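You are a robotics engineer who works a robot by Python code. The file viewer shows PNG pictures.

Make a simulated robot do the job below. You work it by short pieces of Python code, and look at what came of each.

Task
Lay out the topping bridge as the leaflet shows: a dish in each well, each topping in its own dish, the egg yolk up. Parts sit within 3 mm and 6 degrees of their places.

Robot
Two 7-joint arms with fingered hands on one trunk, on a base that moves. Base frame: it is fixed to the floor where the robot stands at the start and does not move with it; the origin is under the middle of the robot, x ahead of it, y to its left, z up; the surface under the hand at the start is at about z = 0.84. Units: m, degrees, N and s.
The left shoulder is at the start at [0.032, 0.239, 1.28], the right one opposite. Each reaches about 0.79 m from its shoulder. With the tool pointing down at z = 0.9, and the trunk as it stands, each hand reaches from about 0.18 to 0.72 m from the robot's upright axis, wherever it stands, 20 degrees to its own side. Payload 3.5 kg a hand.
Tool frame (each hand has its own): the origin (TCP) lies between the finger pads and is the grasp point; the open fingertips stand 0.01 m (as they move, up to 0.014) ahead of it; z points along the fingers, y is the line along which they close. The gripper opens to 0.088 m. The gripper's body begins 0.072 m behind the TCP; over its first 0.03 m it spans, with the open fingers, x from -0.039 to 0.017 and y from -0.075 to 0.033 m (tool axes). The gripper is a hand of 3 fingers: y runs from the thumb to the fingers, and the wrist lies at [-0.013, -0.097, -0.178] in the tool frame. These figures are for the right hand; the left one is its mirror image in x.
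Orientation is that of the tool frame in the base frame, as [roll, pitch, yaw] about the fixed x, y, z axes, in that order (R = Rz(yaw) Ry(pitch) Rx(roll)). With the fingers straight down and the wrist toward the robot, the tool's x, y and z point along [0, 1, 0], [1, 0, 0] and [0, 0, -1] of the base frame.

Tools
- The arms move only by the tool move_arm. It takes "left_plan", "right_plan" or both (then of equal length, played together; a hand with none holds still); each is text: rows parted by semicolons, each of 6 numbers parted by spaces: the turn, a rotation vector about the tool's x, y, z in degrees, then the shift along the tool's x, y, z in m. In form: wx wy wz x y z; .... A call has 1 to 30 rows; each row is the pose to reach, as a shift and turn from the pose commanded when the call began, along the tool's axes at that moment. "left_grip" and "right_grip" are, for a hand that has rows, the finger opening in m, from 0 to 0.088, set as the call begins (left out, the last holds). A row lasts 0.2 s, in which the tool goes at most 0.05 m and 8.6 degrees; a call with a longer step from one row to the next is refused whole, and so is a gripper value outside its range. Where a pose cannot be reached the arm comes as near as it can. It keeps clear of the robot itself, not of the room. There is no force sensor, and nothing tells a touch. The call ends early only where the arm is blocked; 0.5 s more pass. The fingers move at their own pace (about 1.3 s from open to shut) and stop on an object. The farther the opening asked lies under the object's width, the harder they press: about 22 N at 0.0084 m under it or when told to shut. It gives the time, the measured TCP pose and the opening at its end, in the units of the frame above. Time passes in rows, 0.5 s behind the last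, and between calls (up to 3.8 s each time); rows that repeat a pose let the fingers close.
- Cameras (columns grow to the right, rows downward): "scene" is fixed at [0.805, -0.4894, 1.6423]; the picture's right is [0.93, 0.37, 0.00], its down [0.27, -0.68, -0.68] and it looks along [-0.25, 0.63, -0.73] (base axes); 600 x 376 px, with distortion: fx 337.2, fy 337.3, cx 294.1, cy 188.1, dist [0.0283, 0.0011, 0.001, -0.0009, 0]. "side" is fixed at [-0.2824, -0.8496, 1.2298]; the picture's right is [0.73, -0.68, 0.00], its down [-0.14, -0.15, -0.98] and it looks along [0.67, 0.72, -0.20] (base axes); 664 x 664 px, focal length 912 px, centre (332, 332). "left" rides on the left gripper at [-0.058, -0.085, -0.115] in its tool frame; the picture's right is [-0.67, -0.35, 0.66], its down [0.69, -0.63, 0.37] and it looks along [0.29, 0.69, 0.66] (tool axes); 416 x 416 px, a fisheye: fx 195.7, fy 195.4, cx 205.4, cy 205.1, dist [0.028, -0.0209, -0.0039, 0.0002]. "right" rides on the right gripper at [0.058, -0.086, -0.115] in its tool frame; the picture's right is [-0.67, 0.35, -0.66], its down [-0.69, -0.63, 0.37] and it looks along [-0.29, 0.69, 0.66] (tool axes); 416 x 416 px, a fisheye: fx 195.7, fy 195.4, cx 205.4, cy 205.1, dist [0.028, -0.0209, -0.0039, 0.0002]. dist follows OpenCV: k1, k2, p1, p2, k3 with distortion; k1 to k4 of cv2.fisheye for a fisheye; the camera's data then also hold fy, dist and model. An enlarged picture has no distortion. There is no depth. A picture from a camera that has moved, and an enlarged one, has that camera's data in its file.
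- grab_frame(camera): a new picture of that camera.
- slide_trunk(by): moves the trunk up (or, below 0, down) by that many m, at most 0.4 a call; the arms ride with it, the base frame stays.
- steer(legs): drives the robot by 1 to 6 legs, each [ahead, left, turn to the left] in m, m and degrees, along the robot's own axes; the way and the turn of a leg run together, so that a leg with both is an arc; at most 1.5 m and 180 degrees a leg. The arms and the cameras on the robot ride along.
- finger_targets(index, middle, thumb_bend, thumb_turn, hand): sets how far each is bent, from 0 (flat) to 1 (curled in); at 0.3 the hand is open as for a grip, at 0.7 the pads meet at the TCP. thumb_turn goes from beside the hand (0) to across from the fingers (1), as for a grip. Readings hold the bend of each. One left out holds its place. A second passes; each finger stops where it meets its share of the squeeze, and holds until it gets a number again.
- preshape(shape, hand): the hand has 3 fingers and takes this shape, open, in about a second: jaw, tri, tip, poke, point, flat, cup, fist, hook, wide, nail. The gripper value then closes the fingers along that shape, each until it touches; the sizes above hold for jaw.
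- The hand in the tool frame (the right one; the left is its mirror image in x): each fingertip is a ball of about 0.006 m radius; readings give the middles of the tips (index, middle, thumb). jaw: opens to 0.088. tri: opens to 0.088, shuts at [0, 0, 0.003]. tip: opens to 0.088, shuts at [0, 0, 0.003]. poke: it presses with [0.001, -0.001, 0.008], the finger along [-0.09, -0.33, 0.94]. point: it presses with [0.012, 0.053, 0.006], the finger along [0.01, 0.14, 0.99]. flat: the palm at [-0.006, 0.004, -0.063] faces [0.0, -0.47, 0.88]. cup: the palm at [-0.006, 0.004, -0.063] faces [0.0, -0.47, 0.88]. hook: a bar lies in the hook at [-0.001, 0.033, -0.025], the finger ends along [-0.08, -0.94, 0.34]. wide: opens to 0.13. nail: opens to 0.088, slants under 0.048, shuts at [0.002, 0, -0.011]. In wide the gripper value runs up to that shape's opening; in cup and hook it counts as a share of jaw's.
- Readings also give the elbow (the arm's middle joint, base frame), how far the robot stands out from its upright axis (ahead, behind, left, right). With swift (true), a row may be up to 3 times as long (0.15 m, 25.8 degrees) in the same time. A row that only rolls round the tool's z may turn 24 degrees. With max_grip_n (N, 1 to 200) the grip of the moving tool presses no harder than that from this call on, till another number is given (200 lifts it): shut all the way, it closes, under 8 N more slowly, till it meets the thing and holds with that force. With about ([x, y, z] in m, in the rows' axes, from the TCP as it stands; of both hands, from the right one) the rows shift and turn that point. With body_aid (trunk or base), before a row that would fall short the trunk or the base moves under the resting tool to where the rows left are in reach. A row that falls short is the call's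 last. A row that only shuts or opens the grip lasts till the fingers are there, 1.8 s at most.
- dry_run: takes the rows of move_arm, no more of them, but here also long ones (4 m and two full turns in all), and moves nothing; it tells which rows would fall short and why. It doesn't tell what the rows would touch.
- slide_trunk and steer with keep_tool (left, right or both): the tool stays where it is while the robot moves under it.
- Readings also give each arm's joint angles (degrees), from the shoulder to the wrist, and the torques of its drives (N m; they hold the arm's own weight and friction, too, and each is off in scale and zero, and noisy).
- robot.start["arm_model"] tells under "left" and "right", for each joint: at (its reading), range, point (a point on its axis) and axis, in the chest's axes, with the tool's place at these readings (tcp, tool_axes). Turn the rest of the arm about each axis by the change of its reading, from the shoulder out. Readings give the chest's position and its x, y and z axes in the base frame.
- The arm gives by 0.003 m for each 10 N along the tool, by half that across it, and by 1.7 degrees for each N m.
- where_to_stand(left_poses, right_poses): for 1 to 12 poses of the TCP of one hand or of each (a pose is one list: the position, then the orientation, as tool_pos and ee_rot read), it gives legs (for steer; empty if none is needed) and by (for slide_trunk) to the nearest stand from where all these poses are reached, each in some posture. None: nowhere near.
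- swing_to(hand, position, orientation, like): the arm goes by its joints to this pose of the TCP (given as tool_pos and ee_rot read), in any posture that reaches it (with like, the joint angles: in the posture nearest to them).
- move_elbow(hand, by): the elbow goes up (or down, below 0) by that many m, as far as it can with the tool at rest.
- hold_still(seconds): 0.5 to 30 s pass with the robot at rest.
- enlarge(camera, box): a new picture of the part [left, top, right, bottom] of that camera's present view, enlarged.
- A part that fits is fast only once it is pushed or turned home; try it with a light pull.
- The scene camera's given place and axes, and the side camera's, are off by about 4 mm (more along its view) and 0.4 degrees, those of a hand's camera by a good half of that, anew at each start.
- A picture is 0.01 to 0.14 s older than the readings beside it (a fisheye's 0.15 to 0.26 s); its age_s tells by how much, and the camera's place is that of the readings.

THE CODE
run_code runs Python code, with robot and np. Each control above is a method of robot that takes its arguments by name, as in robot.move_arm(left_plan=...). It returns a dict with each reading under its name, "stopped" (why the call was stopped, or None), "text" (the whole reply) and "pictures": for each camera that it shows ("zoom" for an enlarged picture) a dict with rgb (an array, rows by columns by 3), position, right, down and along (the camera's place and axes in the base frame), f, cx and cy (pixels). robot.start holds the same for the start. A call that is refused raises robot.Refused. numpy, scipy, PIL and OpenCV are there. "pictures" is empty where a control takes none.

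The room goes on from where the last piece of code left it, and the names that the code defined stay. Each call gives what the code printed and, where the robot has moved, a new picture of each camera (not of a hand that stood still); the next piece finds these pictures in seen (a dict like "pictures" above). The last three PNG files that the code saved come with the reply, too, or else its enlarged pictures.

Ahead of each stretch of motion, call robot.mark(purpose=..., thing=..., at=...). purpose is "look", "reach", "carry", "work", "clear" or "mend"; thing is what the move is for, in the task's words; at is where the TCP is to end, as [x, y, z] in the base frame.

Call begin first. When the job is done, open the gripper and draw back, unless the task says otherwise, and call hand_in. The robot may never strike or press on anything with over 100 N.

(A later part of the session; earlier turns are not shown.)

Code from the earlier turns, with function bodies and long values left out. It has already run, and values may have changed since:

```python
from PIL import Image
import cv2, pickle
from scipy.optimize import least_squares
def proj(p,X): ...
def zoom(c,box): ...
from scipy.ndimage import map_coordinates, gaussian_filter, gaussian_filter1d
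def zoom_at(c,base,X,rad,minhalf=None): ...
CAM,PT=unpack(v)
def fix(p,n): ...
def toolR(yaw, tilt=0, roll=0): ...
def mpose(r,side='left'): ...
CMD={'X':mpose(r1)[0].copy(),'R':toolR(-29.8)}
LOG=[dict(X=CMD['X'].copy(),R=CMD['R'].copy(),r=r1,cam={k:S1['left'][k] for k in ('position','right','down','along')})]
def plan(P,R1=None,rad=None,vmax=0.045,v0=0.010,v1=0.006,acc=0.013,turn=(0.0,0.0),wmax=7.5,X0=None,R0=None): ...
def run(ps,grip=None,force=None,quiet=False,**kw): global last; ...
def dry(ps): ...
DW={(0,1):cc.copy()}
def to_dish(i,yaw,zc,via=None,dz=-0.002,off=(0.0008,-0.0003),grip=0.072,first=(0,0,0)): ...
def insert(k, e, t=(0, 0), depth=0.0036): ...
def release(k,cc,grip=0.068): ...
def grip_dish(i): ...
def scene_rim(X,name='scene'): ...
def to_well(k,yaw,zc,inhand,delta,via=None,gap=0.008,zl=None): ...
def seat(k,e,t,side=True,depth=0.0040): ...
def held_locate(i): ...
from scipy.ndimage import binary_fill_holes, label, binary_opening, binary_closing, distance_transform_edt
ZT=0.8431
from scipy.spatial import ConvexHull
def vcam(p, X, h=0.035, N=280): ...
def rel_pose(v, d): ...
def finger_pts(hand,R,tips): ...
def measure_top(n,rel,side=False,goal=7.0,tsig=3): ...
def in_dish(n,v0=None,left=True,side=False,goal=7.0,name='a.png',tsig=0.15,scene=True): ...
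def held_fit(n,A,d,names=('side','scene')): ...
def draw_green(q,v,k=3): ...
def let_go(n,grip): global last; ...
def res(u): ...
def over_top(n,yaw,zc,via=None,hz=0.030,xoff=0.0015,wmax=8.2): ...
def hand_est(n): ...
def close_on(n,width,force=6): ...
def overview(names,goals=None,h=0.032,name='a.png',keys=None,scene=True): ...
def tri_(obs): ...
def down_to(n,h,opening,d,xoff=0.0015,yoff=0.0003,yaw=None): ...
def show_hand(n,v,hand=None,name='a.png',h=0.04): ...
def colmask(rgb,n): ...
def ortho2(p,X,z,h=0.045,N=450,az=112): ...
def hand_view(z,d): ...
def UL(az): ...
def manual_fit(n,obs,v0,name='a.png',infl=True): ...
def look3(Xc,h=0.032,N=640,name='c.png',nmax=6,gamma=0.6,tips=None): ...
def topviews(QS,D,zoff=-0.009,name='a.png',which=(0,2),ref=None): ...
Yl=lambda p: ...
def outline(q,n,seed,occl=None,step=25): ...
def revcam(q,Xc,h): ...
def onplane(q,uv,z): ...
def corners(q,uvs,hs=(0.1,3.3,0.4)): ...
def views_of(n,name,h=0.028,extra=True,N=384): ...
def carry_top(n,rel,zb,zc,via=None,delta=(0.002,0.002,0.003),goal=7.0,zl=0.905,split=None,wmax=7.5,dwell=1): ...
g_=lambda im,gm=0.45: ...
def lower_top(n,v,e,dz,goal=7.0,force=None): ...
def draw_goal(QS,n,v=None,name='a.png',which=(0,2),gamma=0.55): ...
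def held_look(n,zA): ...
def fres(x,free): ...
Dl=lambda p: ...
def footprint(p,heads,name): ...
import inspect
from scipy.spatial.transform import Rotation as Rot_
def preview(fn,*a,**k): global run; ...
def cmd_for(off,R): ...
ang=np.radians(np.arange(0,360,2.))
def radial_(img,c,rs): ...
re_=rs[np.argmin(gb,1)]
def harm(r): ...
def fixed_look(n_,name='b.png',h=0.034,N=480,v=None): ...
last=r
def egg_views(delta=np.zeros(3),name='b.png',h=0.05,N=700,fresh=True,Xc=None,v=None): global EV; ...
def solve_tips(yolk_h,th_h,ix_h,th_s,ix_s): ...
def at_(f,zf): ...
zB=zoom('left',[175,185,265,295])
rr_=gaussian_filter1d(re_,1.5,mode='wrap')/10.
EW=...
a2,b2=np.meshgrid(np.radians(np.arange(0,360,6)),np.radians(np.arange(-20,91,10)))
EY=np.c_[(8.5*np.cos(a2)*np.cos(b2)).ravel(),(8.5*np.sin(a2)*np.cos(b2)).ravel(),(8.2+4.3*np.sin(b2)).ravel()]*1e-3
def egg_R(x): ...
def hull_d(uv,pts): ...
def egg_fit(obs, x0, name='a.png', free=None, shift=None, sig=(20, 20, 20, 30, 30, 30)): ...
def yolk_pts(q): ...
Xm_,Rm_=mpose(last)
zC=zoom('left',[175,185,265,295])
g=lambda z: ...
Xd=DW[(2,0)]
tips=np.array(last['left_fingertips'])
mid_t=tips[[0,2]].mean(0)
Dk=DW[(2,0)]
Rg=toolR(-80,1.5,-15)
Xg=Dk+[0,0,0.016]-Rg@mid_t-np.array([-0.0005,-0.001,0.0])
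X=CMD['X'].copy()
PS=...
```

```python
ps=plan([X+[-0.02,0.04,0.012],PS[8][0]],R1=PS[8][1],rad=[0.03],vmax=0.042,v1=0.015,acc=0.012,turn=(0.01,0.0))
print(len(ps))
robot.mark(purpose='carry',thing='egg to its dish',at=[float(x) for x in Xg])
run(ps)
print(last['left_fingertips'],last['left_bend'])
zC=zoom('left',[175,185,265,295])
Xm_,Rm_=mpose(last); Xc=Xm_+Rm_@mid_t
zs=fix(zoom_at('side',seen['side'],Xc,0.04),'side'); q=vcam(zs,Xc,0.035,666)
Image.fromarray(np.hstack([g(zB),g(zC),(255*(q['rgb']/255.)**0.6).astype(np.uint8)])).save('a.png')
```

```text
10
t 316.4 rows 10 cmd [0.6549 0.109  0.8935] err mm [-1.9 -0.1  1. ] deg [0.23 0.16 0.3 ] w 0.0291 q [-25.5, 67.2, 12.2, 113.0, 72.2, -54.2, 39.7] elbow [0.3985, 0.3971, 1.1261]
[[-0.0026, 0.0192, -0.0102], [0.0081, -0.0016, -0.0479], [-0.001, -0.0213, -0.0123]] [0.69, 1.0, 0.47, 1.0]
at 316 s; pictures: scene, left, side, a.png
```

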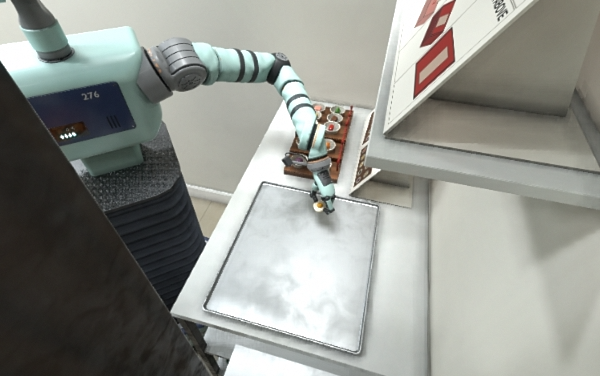

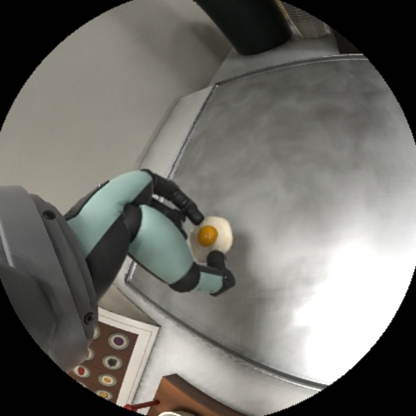

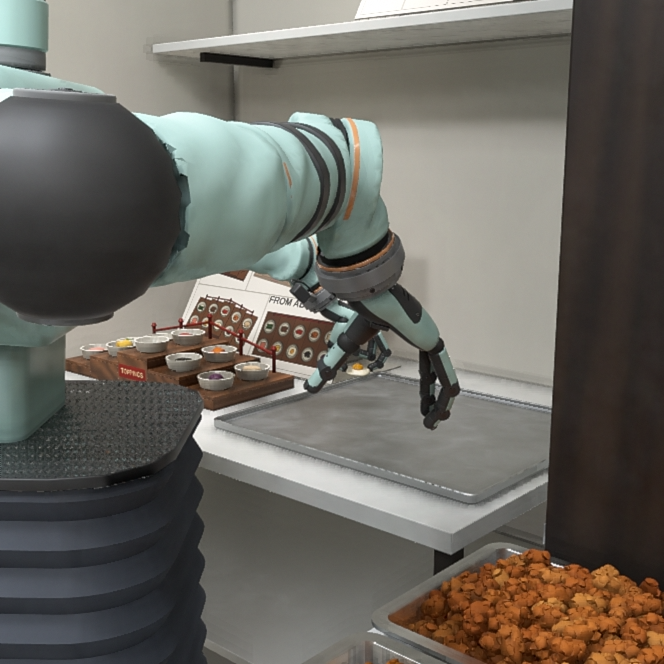

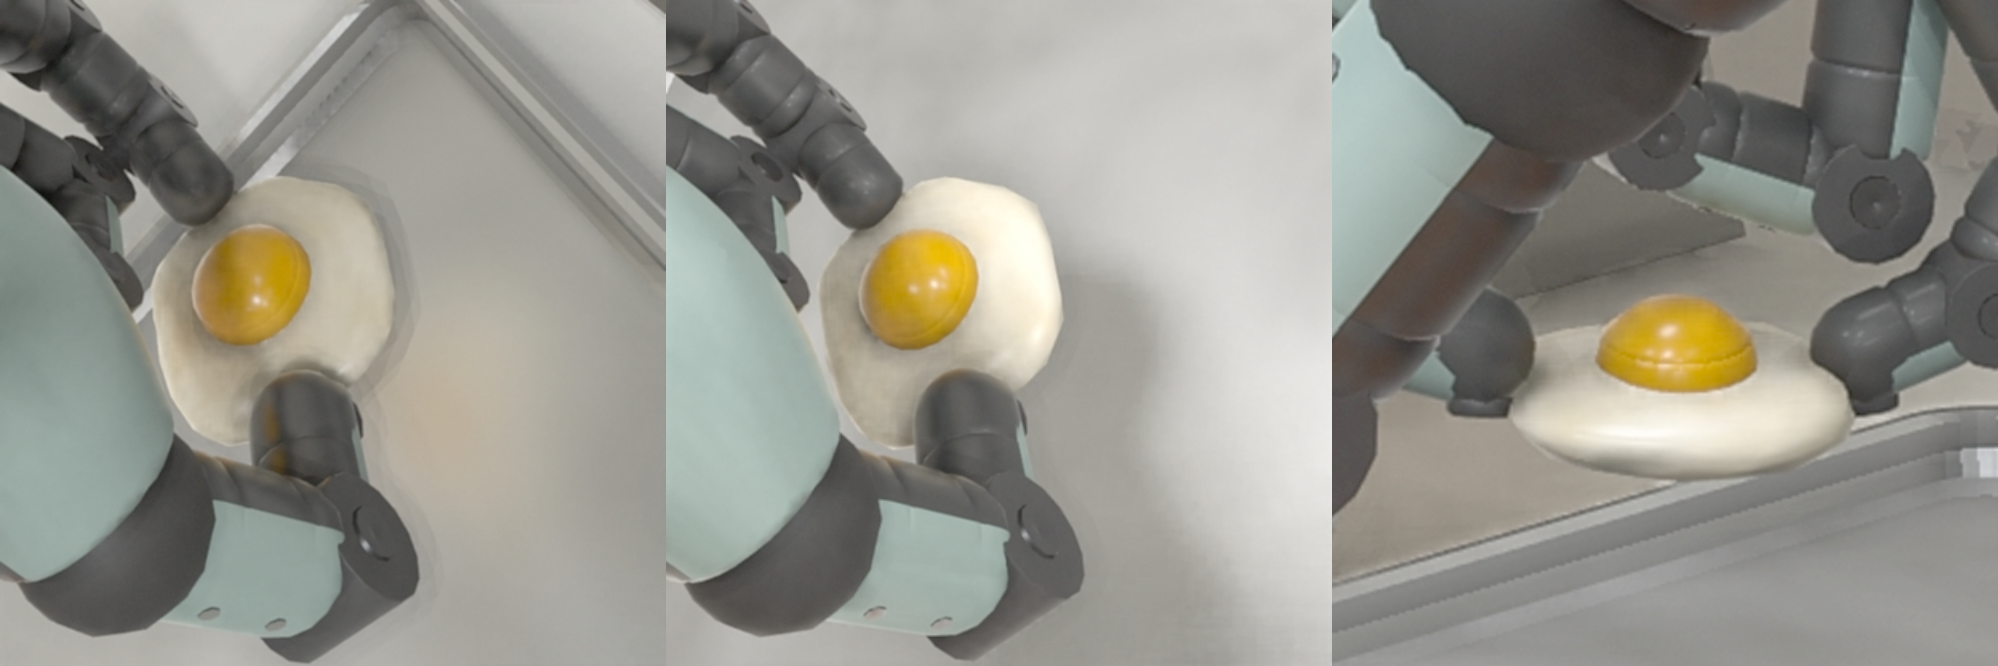

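```python
Rg=toolR(-80,1.5,-14)
Xg=Dk+[0,0,0.015]-Rg@mid_t-np.array([-0.001,-0.0005,0.0])
ps=plan([np.array([0.55,0.30,0.955]),np.r_[Xg[:2],0.958],Xg],R1=Rg,rad=[0.06,0.025],vmax=0.042,v0=0.015,v1=0.004,acc=0.011,turn=(0.0,0.04))
ps=ps+[ps[-1]]
msg=dry(ps); print(len(ps),msg)
assert msg.startswith('every')
run(ps)
print(last['left_fingertips'],last['left_bend'])
QS=look3(Dk+[0,0,0.004],h=0.036,gamma=0.7,name='b.png')
```

```text
14 every row is in reach
t 320.4 rows 14 cmd [0.5028 0.4443 0.919 ] err mm [-3.4 -1.7  2.2] deg [0.27 0.15 0.23] w 0.0 q [-48.1, 48.9, 54.2, 72.1, 152.2, -126.7, -45.8] elbow [0.2715, 0.4396, 1.1285]
[[-0.0029, 0.0026, -0.0114], [0.007, -0.003, -0.0457], [-0.0018, -0.006, -0.0114]] [0.76, 0.98, 0.54, 1.0]
 pnp n 5 [-0.8  3.8 -0.1] [0.03 0.09 0.21] maxres 1.9 hand-cmd [-2.   0.8  3.8] sd [0.51 0.42 0.44]
at 320 s; pictures: scene, left, side, b.png
```

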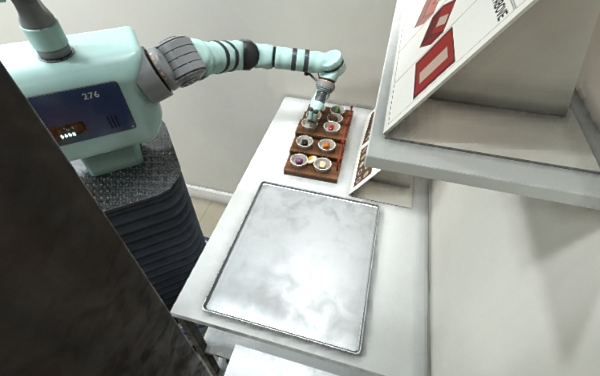

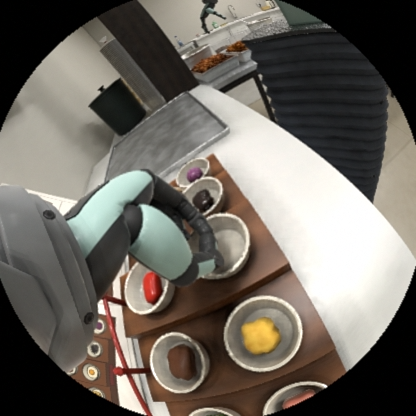

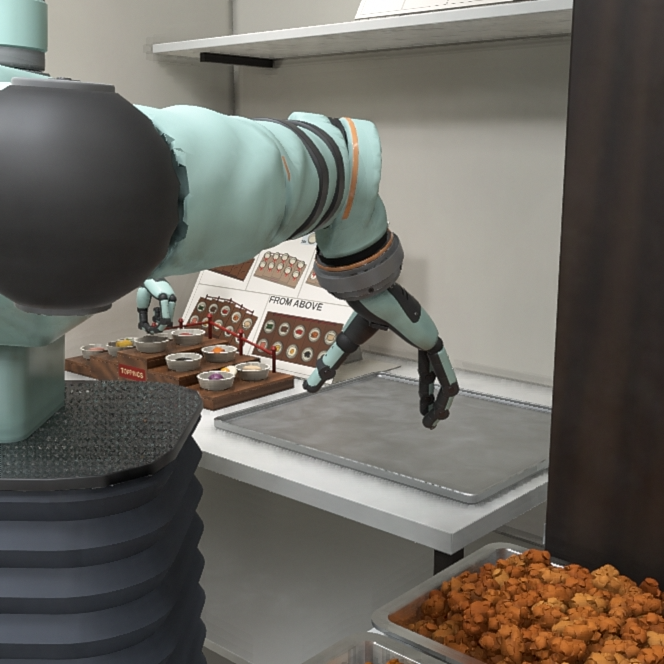

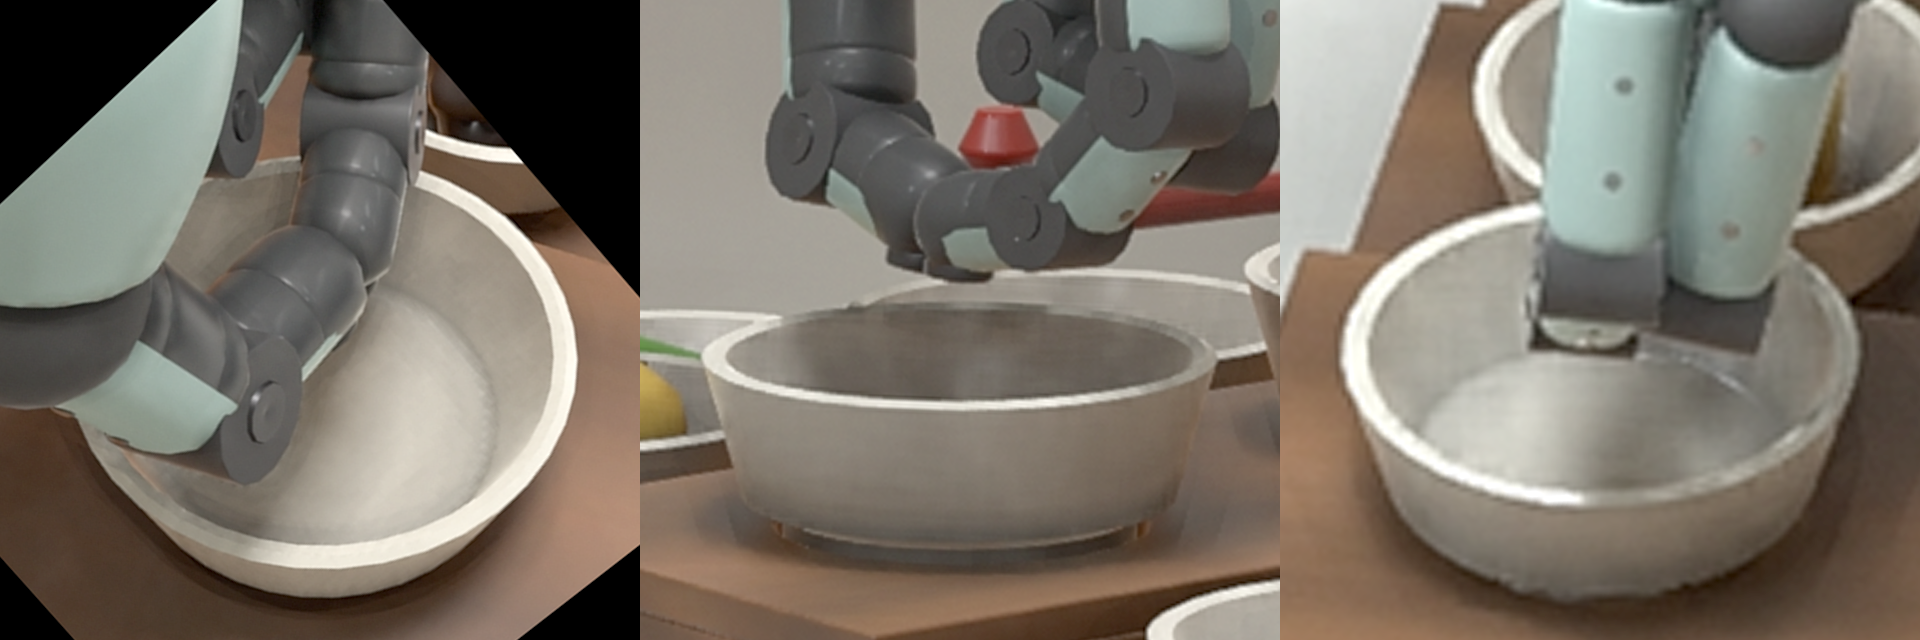

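```python
print(last['text'][:1500])
Xf=(DW[(0,0)]+DW[(0,1)])/2+[0,0,-0.005]
zs=fix(zoom_at('side',seen['side'],Xf,0.07),'side'); zc=fix(zoom_at('scene',seen['scene'],Xf,0.08),'scene')
QF=[vcam(zs,Xf,0.06,900),vcam(zc,Xf,0.06,900)]
Image.fromarray(np.hstack([(255*(q['rgb']/255.)**0.8).astype(np.uint8) for q in QF])).save('a.png')
```

```text
time_s: 320.4
left_tool_pos: [0.4994, 0.4426, 0.9212]
left_ee_rot: [178.8, 14.1, 10.3]
left_width: 0.0
left_shape: nail
left_bend: [0.76, 0.98, 0.54, 1.0]
left_fingertips: [[-0.0029, 0.0026, -0.0114], [0.007, -0.003, -0.0457], [-0.0018, -0.006, -0.0114]]
left_joint angles: [-48.1, 48.9, 54.2, 72.1, 152.2, -126.7, -45.8]
left_joint torques: [-7.08, 8.72, 4.99, 1.82, 0.48, 0.11, -0.1]
left_elbow: [0.2715, 0.4396, 1.1285]
right_tool_pos: [0.2265, -0.3434, 1.0312]
right_ee_rot: [-163.3, -19.9, 50.6]
right_width: 0.088
right_shape: jaw
right_bend: [0.3, 0.3, 0.3, 0.97]
right_fingertips: [[0.0051, 0.0493, 0.0022], [-0.0092, 0.05, 0.0032], [-0.0008, -0.0503, 0.001]]
right_joint angles: [57.7, 74.2, -53.2, 138.6, 93.7, -78.5, 100.3]
right_joint torques: [8.58, 5.22, 5.14, 0.1, -0.18, 0.24, 0.0]
right_elbow: [-0.1118, -0.5066, 1.2136]
left joints allow a turn about the tool's z of: [20.0, -180.0]
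trunk travel left (down, up): [-0.301, 0.154]
robot x, y, heading: [0.0735, -0.0063, -43.4]
stands out: [0.415, 0.26, 0.781, 0.552]
chest position: [0.0669, 0.0005, 1.2255]
chest axes: [[0.7218, -0.6891, -0.0648], [0.6905, 0.7233, -0.0009], [0.0475, -0.0441, 0.9979]]
at 320 s; pictures: a.png
```

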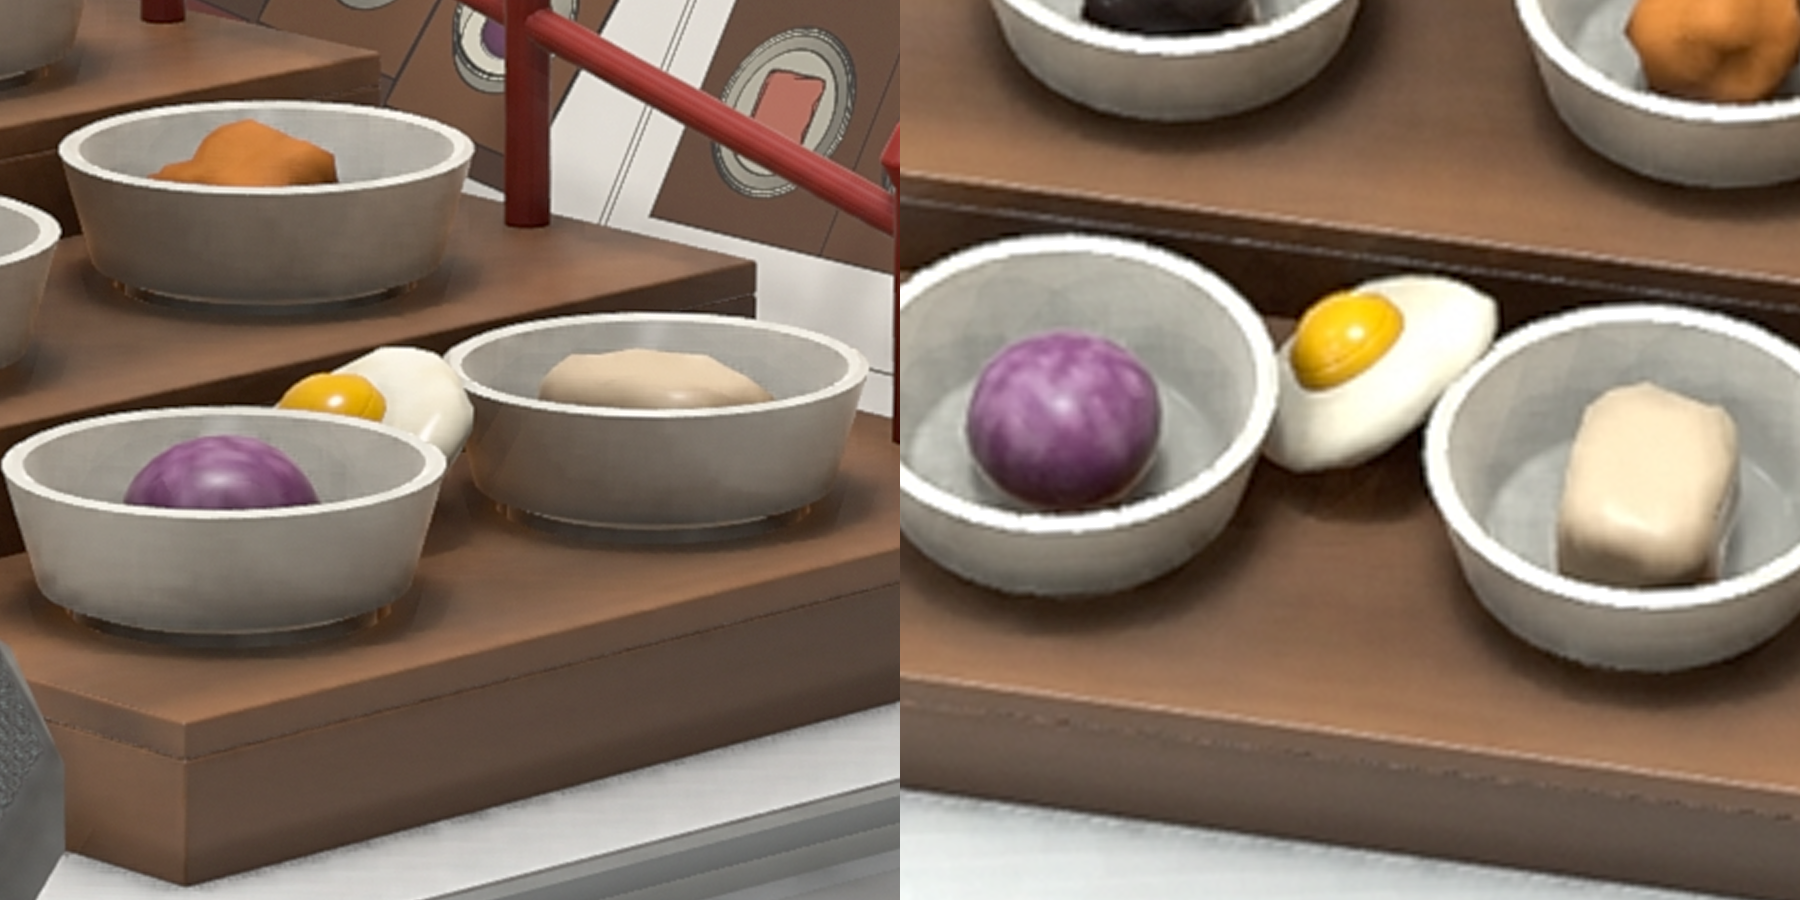

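```python
EY=np.vstack([EY[EY[:,2]>=0.0081],np.c_[8.2*np.cos(ang),8.2*np.sin(ang),0*ang+5.8]*1e-3])
Xf2=Xf+[0.0,0.012,-0.002]
zs=fix(zoom_at('side',seen['side'],Xf2,0.04),'side'); zc=fix(zoom_at('scene',seen['scene'],Xf2,0.04),'scene')
QF=[vcam(zs,Xf2,0.03,800),vcam(zc,Xf2,0.03,800)]
Image.fromarray(np.hstack([(255*(q['rgb']/255.)**1.0).astype(np.uint8) for q in QF])).save('a.png')
print(DW[(0,0)],DW[(0,1)],PT[('w',(0,0))],PT[('w',(1,0))],PT[('w',(0,1))],PT[('w',(1,1))],Xf2)
print([k for k in PT if k[0]!='w' and k[0]!='p'][:40])
```

```text
[0.5222 0.2898 0.8788] [0.6001 0.2995 0.8788] [0.5216 0.2903 0.8591] [0.5121 0.368  0.8771] [0.5993 0.2998 0.8591] [0.5898 0.3775 0.8771] [0.5611 0.3066 0.8718]
[('d', 0), ('d', 1), ('d', 2), ('d', 3), ('d', 4), ('d', 5), ('d', 6), ('d', 7), ('d', 8), ('d', 9)]
at 320 s; pictures: a.png
```

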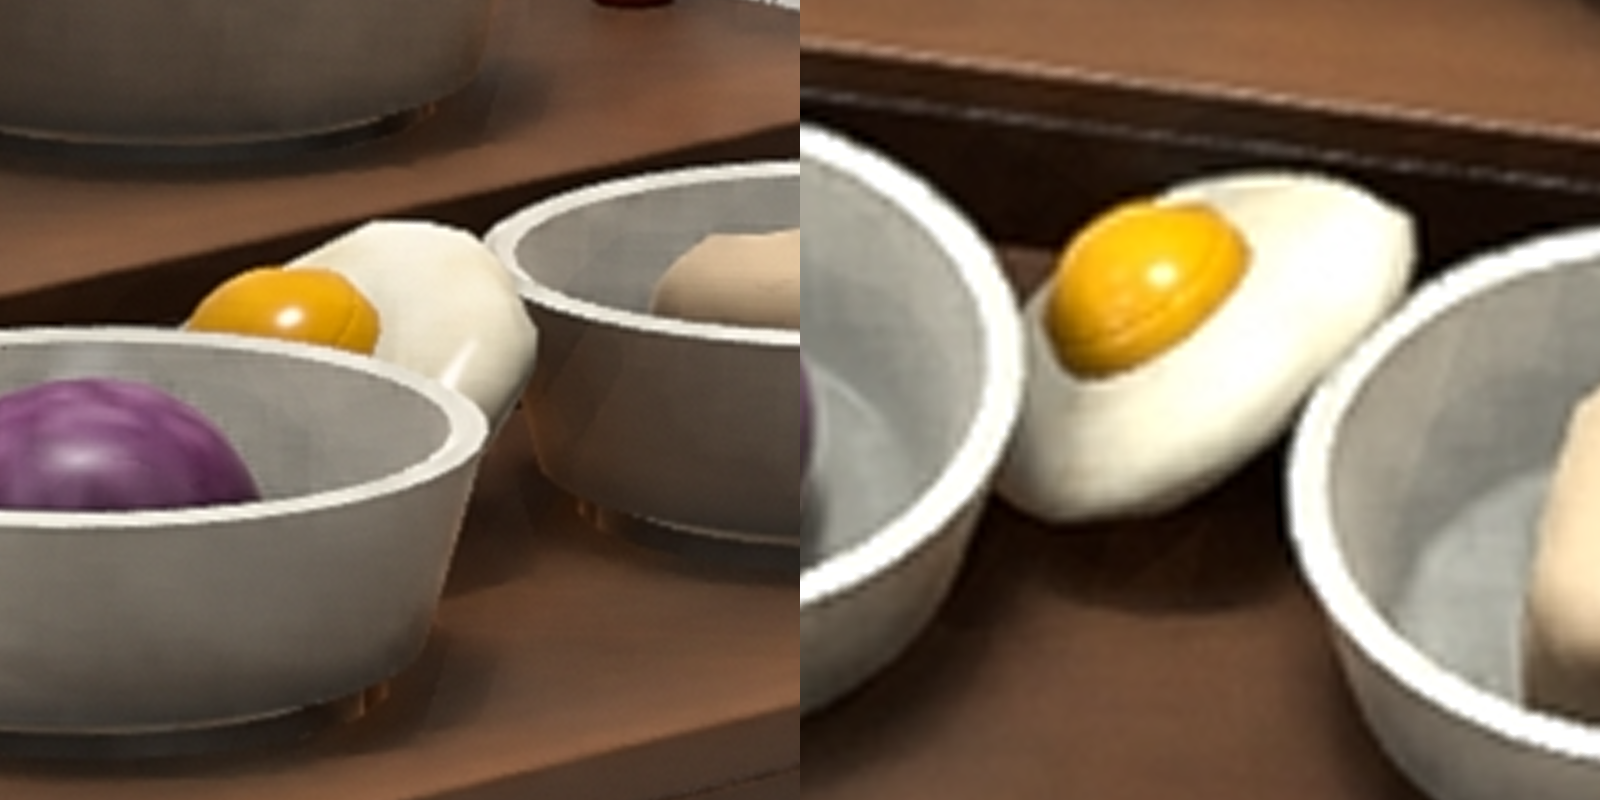

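```python
wS=[(290,265),(330,243),(370,223),(420,222),(465,229),(495,258),(520,300),(537,325),(535,365),(520,400),(495,425)]
yS=[(192,322),(215,290),(250,270),(290,267),(335,274),(362,295),(380,325),(376,348)]
wC=[(365,195),(410,180),(480,173),(545,178),(590,200),(612,218),(618,260),(605,295),(490,410),(440,455),(370,505),(300,520),(250,520),(205,495),(228,305)]
yC=[(248,320),(250,285),(275,245),(315,212),(350,203),(405,206),(440,235),(450,265),(430,305),(385,345),(330,372),(290,378),(262,355)]
FITS=[]
for y0_ in range(-180,180,30):
    x=egg_fit([(QF[0],wS,yS),(QF[1],wC,yC)],np.r_[562,312,868,y0_,-10,-35],shift=([0.7,-0.6,0],0.7),sig=(20,20,20,90,60,60),name='b.png'); FITS.append(x)
```

```text
egg [ 558.9  313.6  869.  -207.2   -0.4  -33.5    0.5   -0.3    0.6] sd [0.3 0.8 0.7 2.7 0.6 0.7 0.7 0.7 0.6] rms 1.64
egg [ 558.7  313.5  868.8 -127.6   -0.8  -32.     0.3   -0.1    0.5] sd [0.3 0.8 0.7 2.5 0.6 0.6 0.8 0.8 0.7] rms 1.69
egg [ 558.7  313.4  868.9 -127.2   -0.9  -31.9    0.4   -0.1    0.4] sd [0.3 0.8 0.7 2.5 0.6 0.6 0.7 0.8 0.6] rms 1.69
egg [ 558.7  313.5  868.8 -127.6   -0.8  -32.     0.3   -0.1    0.5] sd [0.3 0.8 0.7 2.5 0.6 0.6 0.8 0.8 0.7] rms 1.69
egg [559.  313.5 869.1 -25.5  -0.2 -33.5   0.5  -0.1   0.7] sd [0.3 0.8 0.8 2.2 0.5 0.7 0.7 0.8 0.7] rms 1.51
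egg [559.  313.5 869.1 -25.5  -0.2 -33.5   0.5  -0.1   0.7] sd [0.3 0.8 0.8 2.2 0.5 0.7 0.7 0.8 0.7] rms 1.51
egg [559.  313.5 869.1 -25.5  -0.2 -33.5   0.5  -0.1   0.7] sd [0.3 0.8 0.8 2.2 0.5 0.7 0.7 0.8 0.7] rms 1.51
egg [558.9 313.8 869.   51.    0.1 -32.8   0.4  -0.1   0.6] sd [0.3 0.8 0.8 4.2 0.7 0.8 0.7 0.8 0.7] rms 1.97
egg [558.9 313.5 869.1  66.4  -0.7 -32.7   0.4  -0.2   0.5] sd [0.3 0.8 0.7 4.1 0.6 0.7 0.7 0.8 0.6] rms 1.89
egg [558.9 313.5 869.2  74.9  -0.5 -33.    0.4  -0.1   0.6] sd [0.3 0.8 0.8 3.9 0.5 0.7 0.7 0.8 0.7] rms 1.91
egg [558.9 313.6 869.  152.8  -0.4 -33.5   0.5  -0.3   0.6] sd [0.3 0.8 0.7 2.7 0.6 0.7 0.7 0.7 0.6] rms 1.64
egg [558.9 313.6 869.  152.8  -0.4 -33.5   0.5  -0.3   0.6] sd [0.3 0.8 0.7 2.7 0.6 0.7 0.7 0.7 0.6] rms 1.64
at 320 s; pictures: b.png
```

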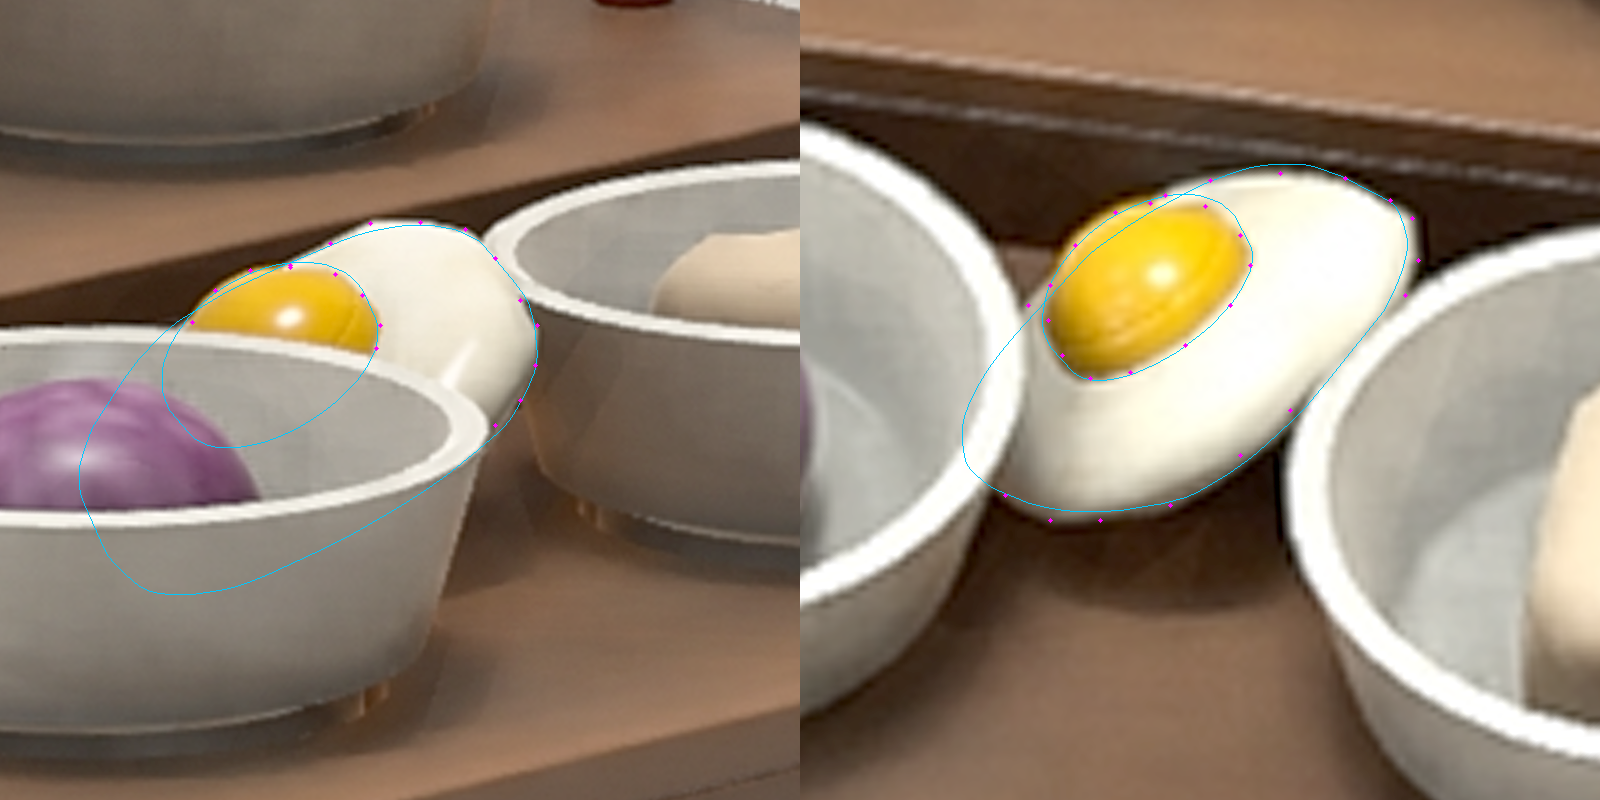

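```python
xe=FITS[4].copy()
print(len(LOG), type(LOG[-1]))
def brief(x):
    if isinstance(x,dict): return {k:(np.round(v,4).tolist() if isinstance(v,(np.ndarray,list,float)) else v) for k,v in x.items() if k in('time_s','left_tool_pos','left_ee_rot','left_width')}
    return x
for x in LOG[:60]: print(brief(x) if isinstance(x,dict) else str(x)[:200])
import dis as _d
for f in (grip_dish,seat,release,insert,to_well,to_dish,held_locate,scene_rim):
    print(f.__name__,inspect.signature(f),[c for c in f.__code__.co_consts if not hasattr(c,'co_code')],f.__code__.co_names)
```

```text
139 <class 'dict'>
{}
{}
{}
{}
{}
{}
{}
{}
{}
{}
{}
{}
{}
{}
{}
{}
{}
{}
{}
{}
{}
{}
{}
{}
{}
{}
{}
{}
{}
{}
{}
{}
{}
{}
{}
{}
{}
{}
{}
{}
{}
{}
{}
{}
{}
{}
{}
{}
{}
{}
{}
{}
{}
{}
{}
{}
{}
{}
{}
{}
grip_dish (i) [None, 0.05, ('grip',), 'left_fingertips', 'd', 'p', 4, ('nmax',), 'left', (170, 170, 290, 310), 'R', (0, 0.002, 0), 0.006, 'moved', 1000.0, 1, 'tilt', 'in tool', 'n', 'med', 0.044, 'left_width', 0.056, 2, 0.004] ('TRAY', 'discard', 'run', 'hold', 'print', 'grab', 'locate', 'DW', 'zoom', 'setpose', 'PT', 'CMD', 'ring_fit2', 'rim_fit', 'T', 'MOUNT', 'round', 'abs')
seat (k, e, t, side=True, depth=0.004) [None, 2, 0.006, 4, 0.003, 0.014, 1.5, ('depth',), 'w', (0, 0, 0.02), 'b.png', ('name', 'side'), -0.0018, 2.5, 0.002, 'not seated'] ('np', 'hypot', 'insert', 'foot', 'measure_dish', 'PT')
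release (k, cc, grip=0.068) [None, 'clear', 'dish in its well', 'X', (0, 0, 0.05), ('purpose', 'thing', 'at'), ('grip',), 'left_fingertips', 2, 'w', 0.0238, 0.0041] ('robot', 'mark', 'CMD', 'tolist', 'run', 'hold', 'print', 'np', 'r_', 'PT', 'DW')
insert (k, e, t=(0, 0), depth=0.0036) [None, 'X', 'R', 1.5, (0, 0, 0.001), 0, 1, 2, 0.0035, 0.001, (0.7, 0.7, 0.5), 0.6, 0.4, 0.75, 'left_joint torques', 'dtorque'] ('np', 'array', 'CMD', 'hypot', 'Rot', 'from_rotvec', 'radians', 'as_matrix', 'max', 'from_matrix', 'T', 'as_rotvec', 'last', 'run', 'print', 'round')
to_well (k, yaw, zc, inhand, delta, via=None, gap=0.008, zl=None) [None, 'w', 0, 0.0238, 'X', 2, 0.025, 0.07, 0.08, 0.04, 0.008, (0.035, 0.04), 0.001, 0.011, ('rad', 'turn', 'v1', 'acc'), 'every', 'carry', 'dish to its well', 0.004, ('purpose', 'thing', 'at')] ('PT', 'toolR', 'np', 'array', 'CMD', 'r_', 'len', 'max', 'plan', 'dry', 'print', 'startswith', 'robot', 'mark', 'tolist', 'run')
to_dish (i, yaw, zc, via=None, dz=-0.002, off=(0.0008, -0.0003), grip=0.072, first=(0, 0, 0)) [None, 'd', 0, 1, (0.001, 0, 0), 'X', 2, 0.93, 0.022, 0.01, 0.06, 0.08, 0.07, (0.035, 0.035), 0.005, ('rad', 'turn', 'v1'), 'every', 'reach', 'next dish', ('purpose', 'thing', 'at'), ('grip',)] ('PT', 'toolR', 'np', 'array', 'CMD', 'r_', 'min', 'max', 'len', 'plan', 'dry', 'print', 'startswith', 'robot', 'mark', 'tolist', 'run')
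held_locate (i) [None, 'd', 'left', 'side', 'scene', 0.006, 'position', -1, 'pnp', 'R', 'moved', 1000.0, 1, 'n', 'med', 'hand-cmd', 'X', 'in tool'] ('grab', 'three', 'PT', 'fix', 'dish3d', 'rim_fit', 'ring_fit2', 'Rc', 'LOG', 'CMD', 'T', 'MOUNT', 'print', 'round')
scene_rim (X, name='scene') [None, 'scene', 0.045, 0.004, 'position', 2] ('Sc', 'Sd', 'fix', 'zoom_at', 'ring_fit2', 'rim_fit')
at 320 s; pictures: none, as the robot has not moved
```

```python
print(LOG[5].keys())
for i,x in enumerate(LOG[:139]):
    s={}
    for k,v_ in x.items():
        if isinstance(v_,np.ndarray) and v_.size<=3: s[k]=np.round(v_,4).tolist()
        elif isinstance(v_,np.ndarray) and v_.shape==(3,3): s[k]=(round(float(np.degrees(np.arctan2(v_[1,1],v_[0,1]))),0),round(float(v_[2,1]),2))
        elif isinstance(v_,(float,int)): s[k]=round(v_,4)
        elif isinstance(v_,dict) and 'left_width' in v_: s['w']=v_['left_width']; s['t']=v_['time_s']
    if i<75: print(i,s)
import io,contextlib
b=io.StringIO()
with contextlib.redirect_stdout(b): _d.dis(to_dish)
print(b.getvalue()[:4500])
```

```text
.8639], 'R': (38.0, 0.0), 'w': 0.0493, 't': 78.2}
31 {'X': [0.5812, 0.4509, 0.921], 'R': (52.0, 0.0), 'w': 0.0504, 't': 81.4}
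32 {'X': [0.5797, 0.4522, 0.9097], 'R': (52.0, 0.0), 'w': 0.0504, 't': 82.6}
33 {'X': [0.5797, 0.4522, 0.9097], 'R': (52.0, 0.0), 'w': 0.0677, 't': 83.8}
34 {'X': [0.6235, 0.1316, 0.8639], 'R': (10.0, 0.0), 'w': 0.0713, 't': 87.1}
35 {'X': [0.6235, 0.1316, 0.8639], 'R': (10.0, 0.0), 'w': 0.0491, 't': 88.8}
36 {'X': [0.5004, 0.4422, 0.9222], 'R': (45.0, 0.0), 'w': 0.0503, 't': 92.7}
37 {'X': [0.5025, 0.4429, 0.9102], 'R': (45.0, 0.01), 'w': 0.0503, 't': 94.2}
38 {'X': [0.5025, 0.4429, 0.9102], 'R': (45.0, 0.01), 'w': 0.0673, 't': 95.3}
39 {'X': [0.5438, -0.0046, 0.8649], 'R': (-35.0, 0.0), 'w': 0.0716, 't': 99.0}
40 {'X': [0.5438, -0.0046, 0.8649], 'R': (-35.0, 0.0), 'w': 0.0515, 't': 101.3}
41 {'X': [0.5882, 0.3758, 0.9064], 'R': (-39.0, 0.0), 'w': 0.0515, 't': 105.4}
42 {'X': [0.5888, 0.3748, 0.8934], 'R': (-39.0, 0.0), 'w': 0.0515, 't': 106.8}
43 {'X': [0.5888, 0.3748, 0.8934], 'R': (-39.0, 0.0), 'w': 0.0699, 't': 108.0}
44 {'X': [0.7756, -0.1021, 0.8644], 'R': (-30.0, 0.0), 'w': 0.0743, 't': 112.4}
45 {'X': [0.7756, -0.1021, 0.8644], 'R': (-30.0, 0.0), 'w': 0.0493, 't': 113.9}
46 {'X': [0.5093, 0.3649, 0.9061], 'R': (-35.0, 0.0), 'w': 0.0503, 't': 118.7}
47 {'X': [0.5121, 0.3643, 0.8934], 'R': (-35.0, 0.0), 'w': 0.0503, 't': 120.1}
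48 {'X': [0.5121, 0.3643, 0.8934], 'R': (-35.0, 0.0), 'w': 0.0674, 't': 121.2}
49 {'X': [0.6305, -0.1289, 0.8644], 'R': (-28.0, 0.0), 'w': 0.0722, 't': 125.6}
50 {'X': [0.6305, -0.1289, 0.8644], 'R': (-28.0, 0.0), 'w': 0.0499, 't': 127.1}
51 {'X': [0.521, 0.2871, 0.8885], 'R': (-30.0, 0.0), 'w': 0.0508, 't': 130.7}
52 {'X': [0.5213, 0.2875, 0.8762], 'R': (-30.0, 0.01), 'w': 0.0508, 't': 132.8}
53 {'X': [0.5213, 0.2875, 0.8762], 'R': (-30.0, 0.01), 'w': 0.0693, 't': 134.0}
54 {'X': [0.5496, 0.0566, 0.8831], 'R': (5.0, -0.0), 'w': 0.0693, 't': 136.8}
55 {'X': [0.5493, 0.0576, 0.8536], 'R': (5.0, -0.0), 'w': 0.039, 't': 138.1}
56 {'X': [0.5493, 0.0576, 0.8536], 'R': (5.0, -0.0), 'w': 0.0266, 't': 139.1}
57 {'X': [0.4805, 0.5966, 0.8915], 'R': (10.0, 0.0), 'w': 0.0253, 't': 143.8}
58 {'X': [0.4806, 0.5975, 0.8855], 'R': (8.0, 0.0), 'w': 0.0253, 't': 144.7}
59 {'X': [0.4806, 0.5975, 0.8855], 'R': (8.0, 0.0), 'w': 0.0284, 't': 145.8}
60 {'X': [0.7013, -0.1086, 0.8831], 'R': (27.0, 0.0), 'w': 0.0287, 't': 151.8}
61 {'X': [0.6998, -0.108, 0.8546], 'R': (27.0, 0.0), 'w': 0.0324, 't': 152.9}
62 {'X': [0.6998, -0.108, 0.8546], 'R': (27.0, 0.0), 'w': 0.0127, 't': 154.0}
63 {'X': [0.6998, -0.108, 0.8766], 'R': (27.0, 0.0), 'w': 0.008, 't': 155.2}
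64 {'X': [0.7007, -0.1067, 0.8529], 'R': (-68.0, 0.0), 'w': 0.0443, 't': 159.2}
65 {'X': [0.7007, -0.1067, 0.8529], 'R': (-68.0, 0.0), 'w': 0.0313, 't': 159.9}
66 {'X': [0.68, -0.0478, 0.9111], 'R': (-57.0, 0.0), 'w': 0.028, 't': 161.3}
67 {'X': [0.5585, 0.6077, 0.8911], 'R': (97.0, 0.0), 'w': 0.0279, 't': 166.8}
68 {'X': [0.5577, 0.6061, 0.8866], 'R': (94.0, 0.0), 'w': 0.0279, 't': 167.5}
69 {'X': [0.5577, 0.6061, 0.8866], 'R': (94.0, 0.0), 'w': 0.0368, 't': 169.5}
70 {'X': [0.7133, -0.1801, 0.8831], 'R': (-36.0, 0.0), 'w': 0.0381, 't': 175.4}
71 {'X': [0.7144, -0.1802, 0.8536], 'R': (-36.0, 0.0), 'w': 0.0375, 't': 176.6}
72 {'X': [0.7144, -0.1802, 0.8536], 'R': (-36.0, 0.0), 'w': 0.0191, 't': 177.6}
73 {'X': [0.568, 0.5295, 0.9088], 'R': (6.0, 0.0), 'w': 0.0188, 't': 183.0}
74 {'X': [0.5694, 0.5289, 0.9023], 'R': (5.0, 0.0), 'w': 0.0188, 't': 184.1}
   3            RESUME                   0

   4            LOAD_GLOBAL              0 (PT)
                LOAD_CONST               1 ('d')
                LOAD_FAST                0 (i)
                BUILD_TUPLE              2
                BINARY_SUBSCR
                STORE_FAST               8 (d)
                LOAD_GLOBAL              3 (toolR + NULL)
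                LOAD_FAST                1 (yaw)
                CALL                     1
                STORE_FAST_LOAD_FAST   152 (Rg, d)
                LOAD_FAST                5 (off)
                LOAD_CONST               2 (0)
                BINARY_SUBSCR
                LOAD_FAST                5 (off)
                LOAD_CONST               3 (1)
                BINARY_SUBSCR
                LOAD_FAST                4 (dz)
                BUILD_LIST               3
                BINARY_OP                0 (+)
                LOAD_FAST                9 (Rg)
                LOAD_GLOBAL              4 (np)
                LOAD_ATTR                7 (array + NULL|self)
                BUILD_LIST               0
                LOAD_CONST               4 ((0.001, 0, 0))
                LIST_EXTEND              1
                CALL                     1
                BINARY_OP                4 (@)
                BINARY_OP               10 (-)
                STORE_FAST              10 (G)
                LOAD_GLOBAL              8 (CMD)
                LOAD_CONST               5 ('X')
                BINARY_SUBSCR
                STORE_FAST              11 (X)

   5            LOAD_GLOBAL              4 (np)
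                LOAD_ATTR               10 (r_)
                LOAD_FAST_LOAD_FAST    183 (X, first)
                BINARY_OP                0 (+)
                LOAD_CONST               0 (None)
                LOAD_CONST               6 (2)
                BINARY_SLICE
                LOAD_FAST                2 (zc)
                BUILD_TUPLE              2
                BINARY_SUBSCR
                BUILD_LIST               1
                LOAD_FAST                3 (via)
                POP_JUMP_IF_NOT_NONE     2 (to L1)
                BUILD_LIST               0
                JUMP_FORWARD            37 (to L6)
        L1:     LOAD_FAST                3 (via)
                GET_ITER
                LOAD_FAST_AND_CLEAR     12 (v)
                SWAP                     2
        L2:     BUILD_LIST               0
                SWAP                     2
                GET_ITER
        L3:     FOR_ITER                24 (to L4)
                STORE_FAST              12 (v)
                LOAD_GLOBAL              4 (np)
                LOAD_ATTR                7 (array + NULL|self)
                LOAD_FAST               12 (v)
                CALL                     1
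                LIST_APPEND              2
                JUMP_BACKWARD           26 (to L3)
        L4:     END_FOR
                POP_TOP
        L5:     SWAP                     2
                STORE_FAST              12 (v)
        L6:     BINARY_OP                0 (+)
                LOAD_GLOBAL              4 (np)
                LOAD_ATTR               10 (r_)
                LOAD_FAST               10 (G)
                LOAD_CONST               0 (None)
                LOAD_CONST               6 (2)
                BINARY_SLICE
                LOAD_GLOBAL             13 (min + NULL)
                LOAD_FAST                2 (zc)
                LOAD_CONST               7 (0.93)
                CALL                     2
                BUILD_TUPLE              2
                BINARY_SUBSCR
                LOAD_FAST               10 (G)
                BUILD_LIST               2
                BINARY_OP                0 (+)
                STORE_FAST              13 (P)

   6            LOAD_GLOBAL             15 (max + NULL)
                LOAD_FAST_LOAD_FAST     43 (zc, X)
                LOAD_CONST               6 (2)
                BINARY_SUBSCR
                BINARY_OP               10 (-)
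                LOAD_CONST               8 (0.022)
                BINARY_OP               10 (-)
                LOAD_CONST               9 (0.01)
                CALL                     2
                LOAD_CONST              10 (0.06)
                BUILD_TUPLE              2
                BUILD_LIST               1
                LOAD_CONST              11 (0.08)
                BUILD_LIST               1
                LOAD_FAST
at 320 s; pictures: none, as the robot has not moved
```

```python
X=CMD['X'].copy(); D00=DW[(0,0)].copy()
Rg=toolR(-30); Xh=D00+[0.0012,0.0008,0.05]-Rg@np.array([0.001,0,0])
ps=plan([X+[0,0,0.035],np.r_[Xh[:2],0.95],Xh],R1=Rg,rad=[0.022,0.018],vmax=0.04,v1=0.008,turn=(0.012,0.01))
for i,(X_,R_) in enumerate(ps): print(i,np.round(X_,3),round(float(np.degrees(np.arctan2(R_[1,1],R_[0,1]))),1))
msg=dry(ps); print(msg); assert msg.startswith('every')
robot.mark(purpose='mend',thing='purple dish, to free the fallen egg',at=[float(x) for x in D00])
run(ps)
last=robot.preshape(shape='jaw',hand='left'); print(last['left_width'],last['left_fingertips'])
QS=look3(Xf2,h=0.05,gamma=0.8,name='b.png')
print(proj(fix(seen['scene'],'scene'),np.array([[0.55,0.10,ZT]])))
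```

```text
0 [0.503 0.444 0.934] -79.2
1 [0.505 0.431 0.953] -74.1
2 [0.508 0.408 0.953] -67.4
3 [0.51  0.389 0.953] -60.8
4 [0.512 0.37  0.952] -54.2
5 [0.515 0.351 0.952] -47.5
6 [0.518 0.331 0.951] -40.9
7 [0.521 0.307 0.95 ] -34.3
8 [0.523 0.291 0.94 ] -30.3
9 [0.523 0.29  0.929] -30.0
every row is in reach
t 323.6 rows 10 cmd [0.5229 0.2897 0.9288] err mm [-1.  -2.   2.7] deg [ 0.14  0.04 -0.1 ] w 0.0 q [-46.2, 20.8, 54.9, 130.4, 90.9, -83.9, 5.5] elbow [0.1666, 0.3818, 1.0491]
0.0768 [[-0.0034, 0.045, 0.0029], [0.0089, 0.0409, 0.0035], [0.0009, -0.0463, 0.0018]]
 pnp n 6 [-1.3 -1.3  1.2] [ 0.04 -0.02  0.25] maxres 1.8 hand-cmd [-0.6 -2.1  3.8] sd [0.52 0.52 0.63]
[[285.1147 210.6043]]
at 325 s; pictures: scene, left, side, b.png
```

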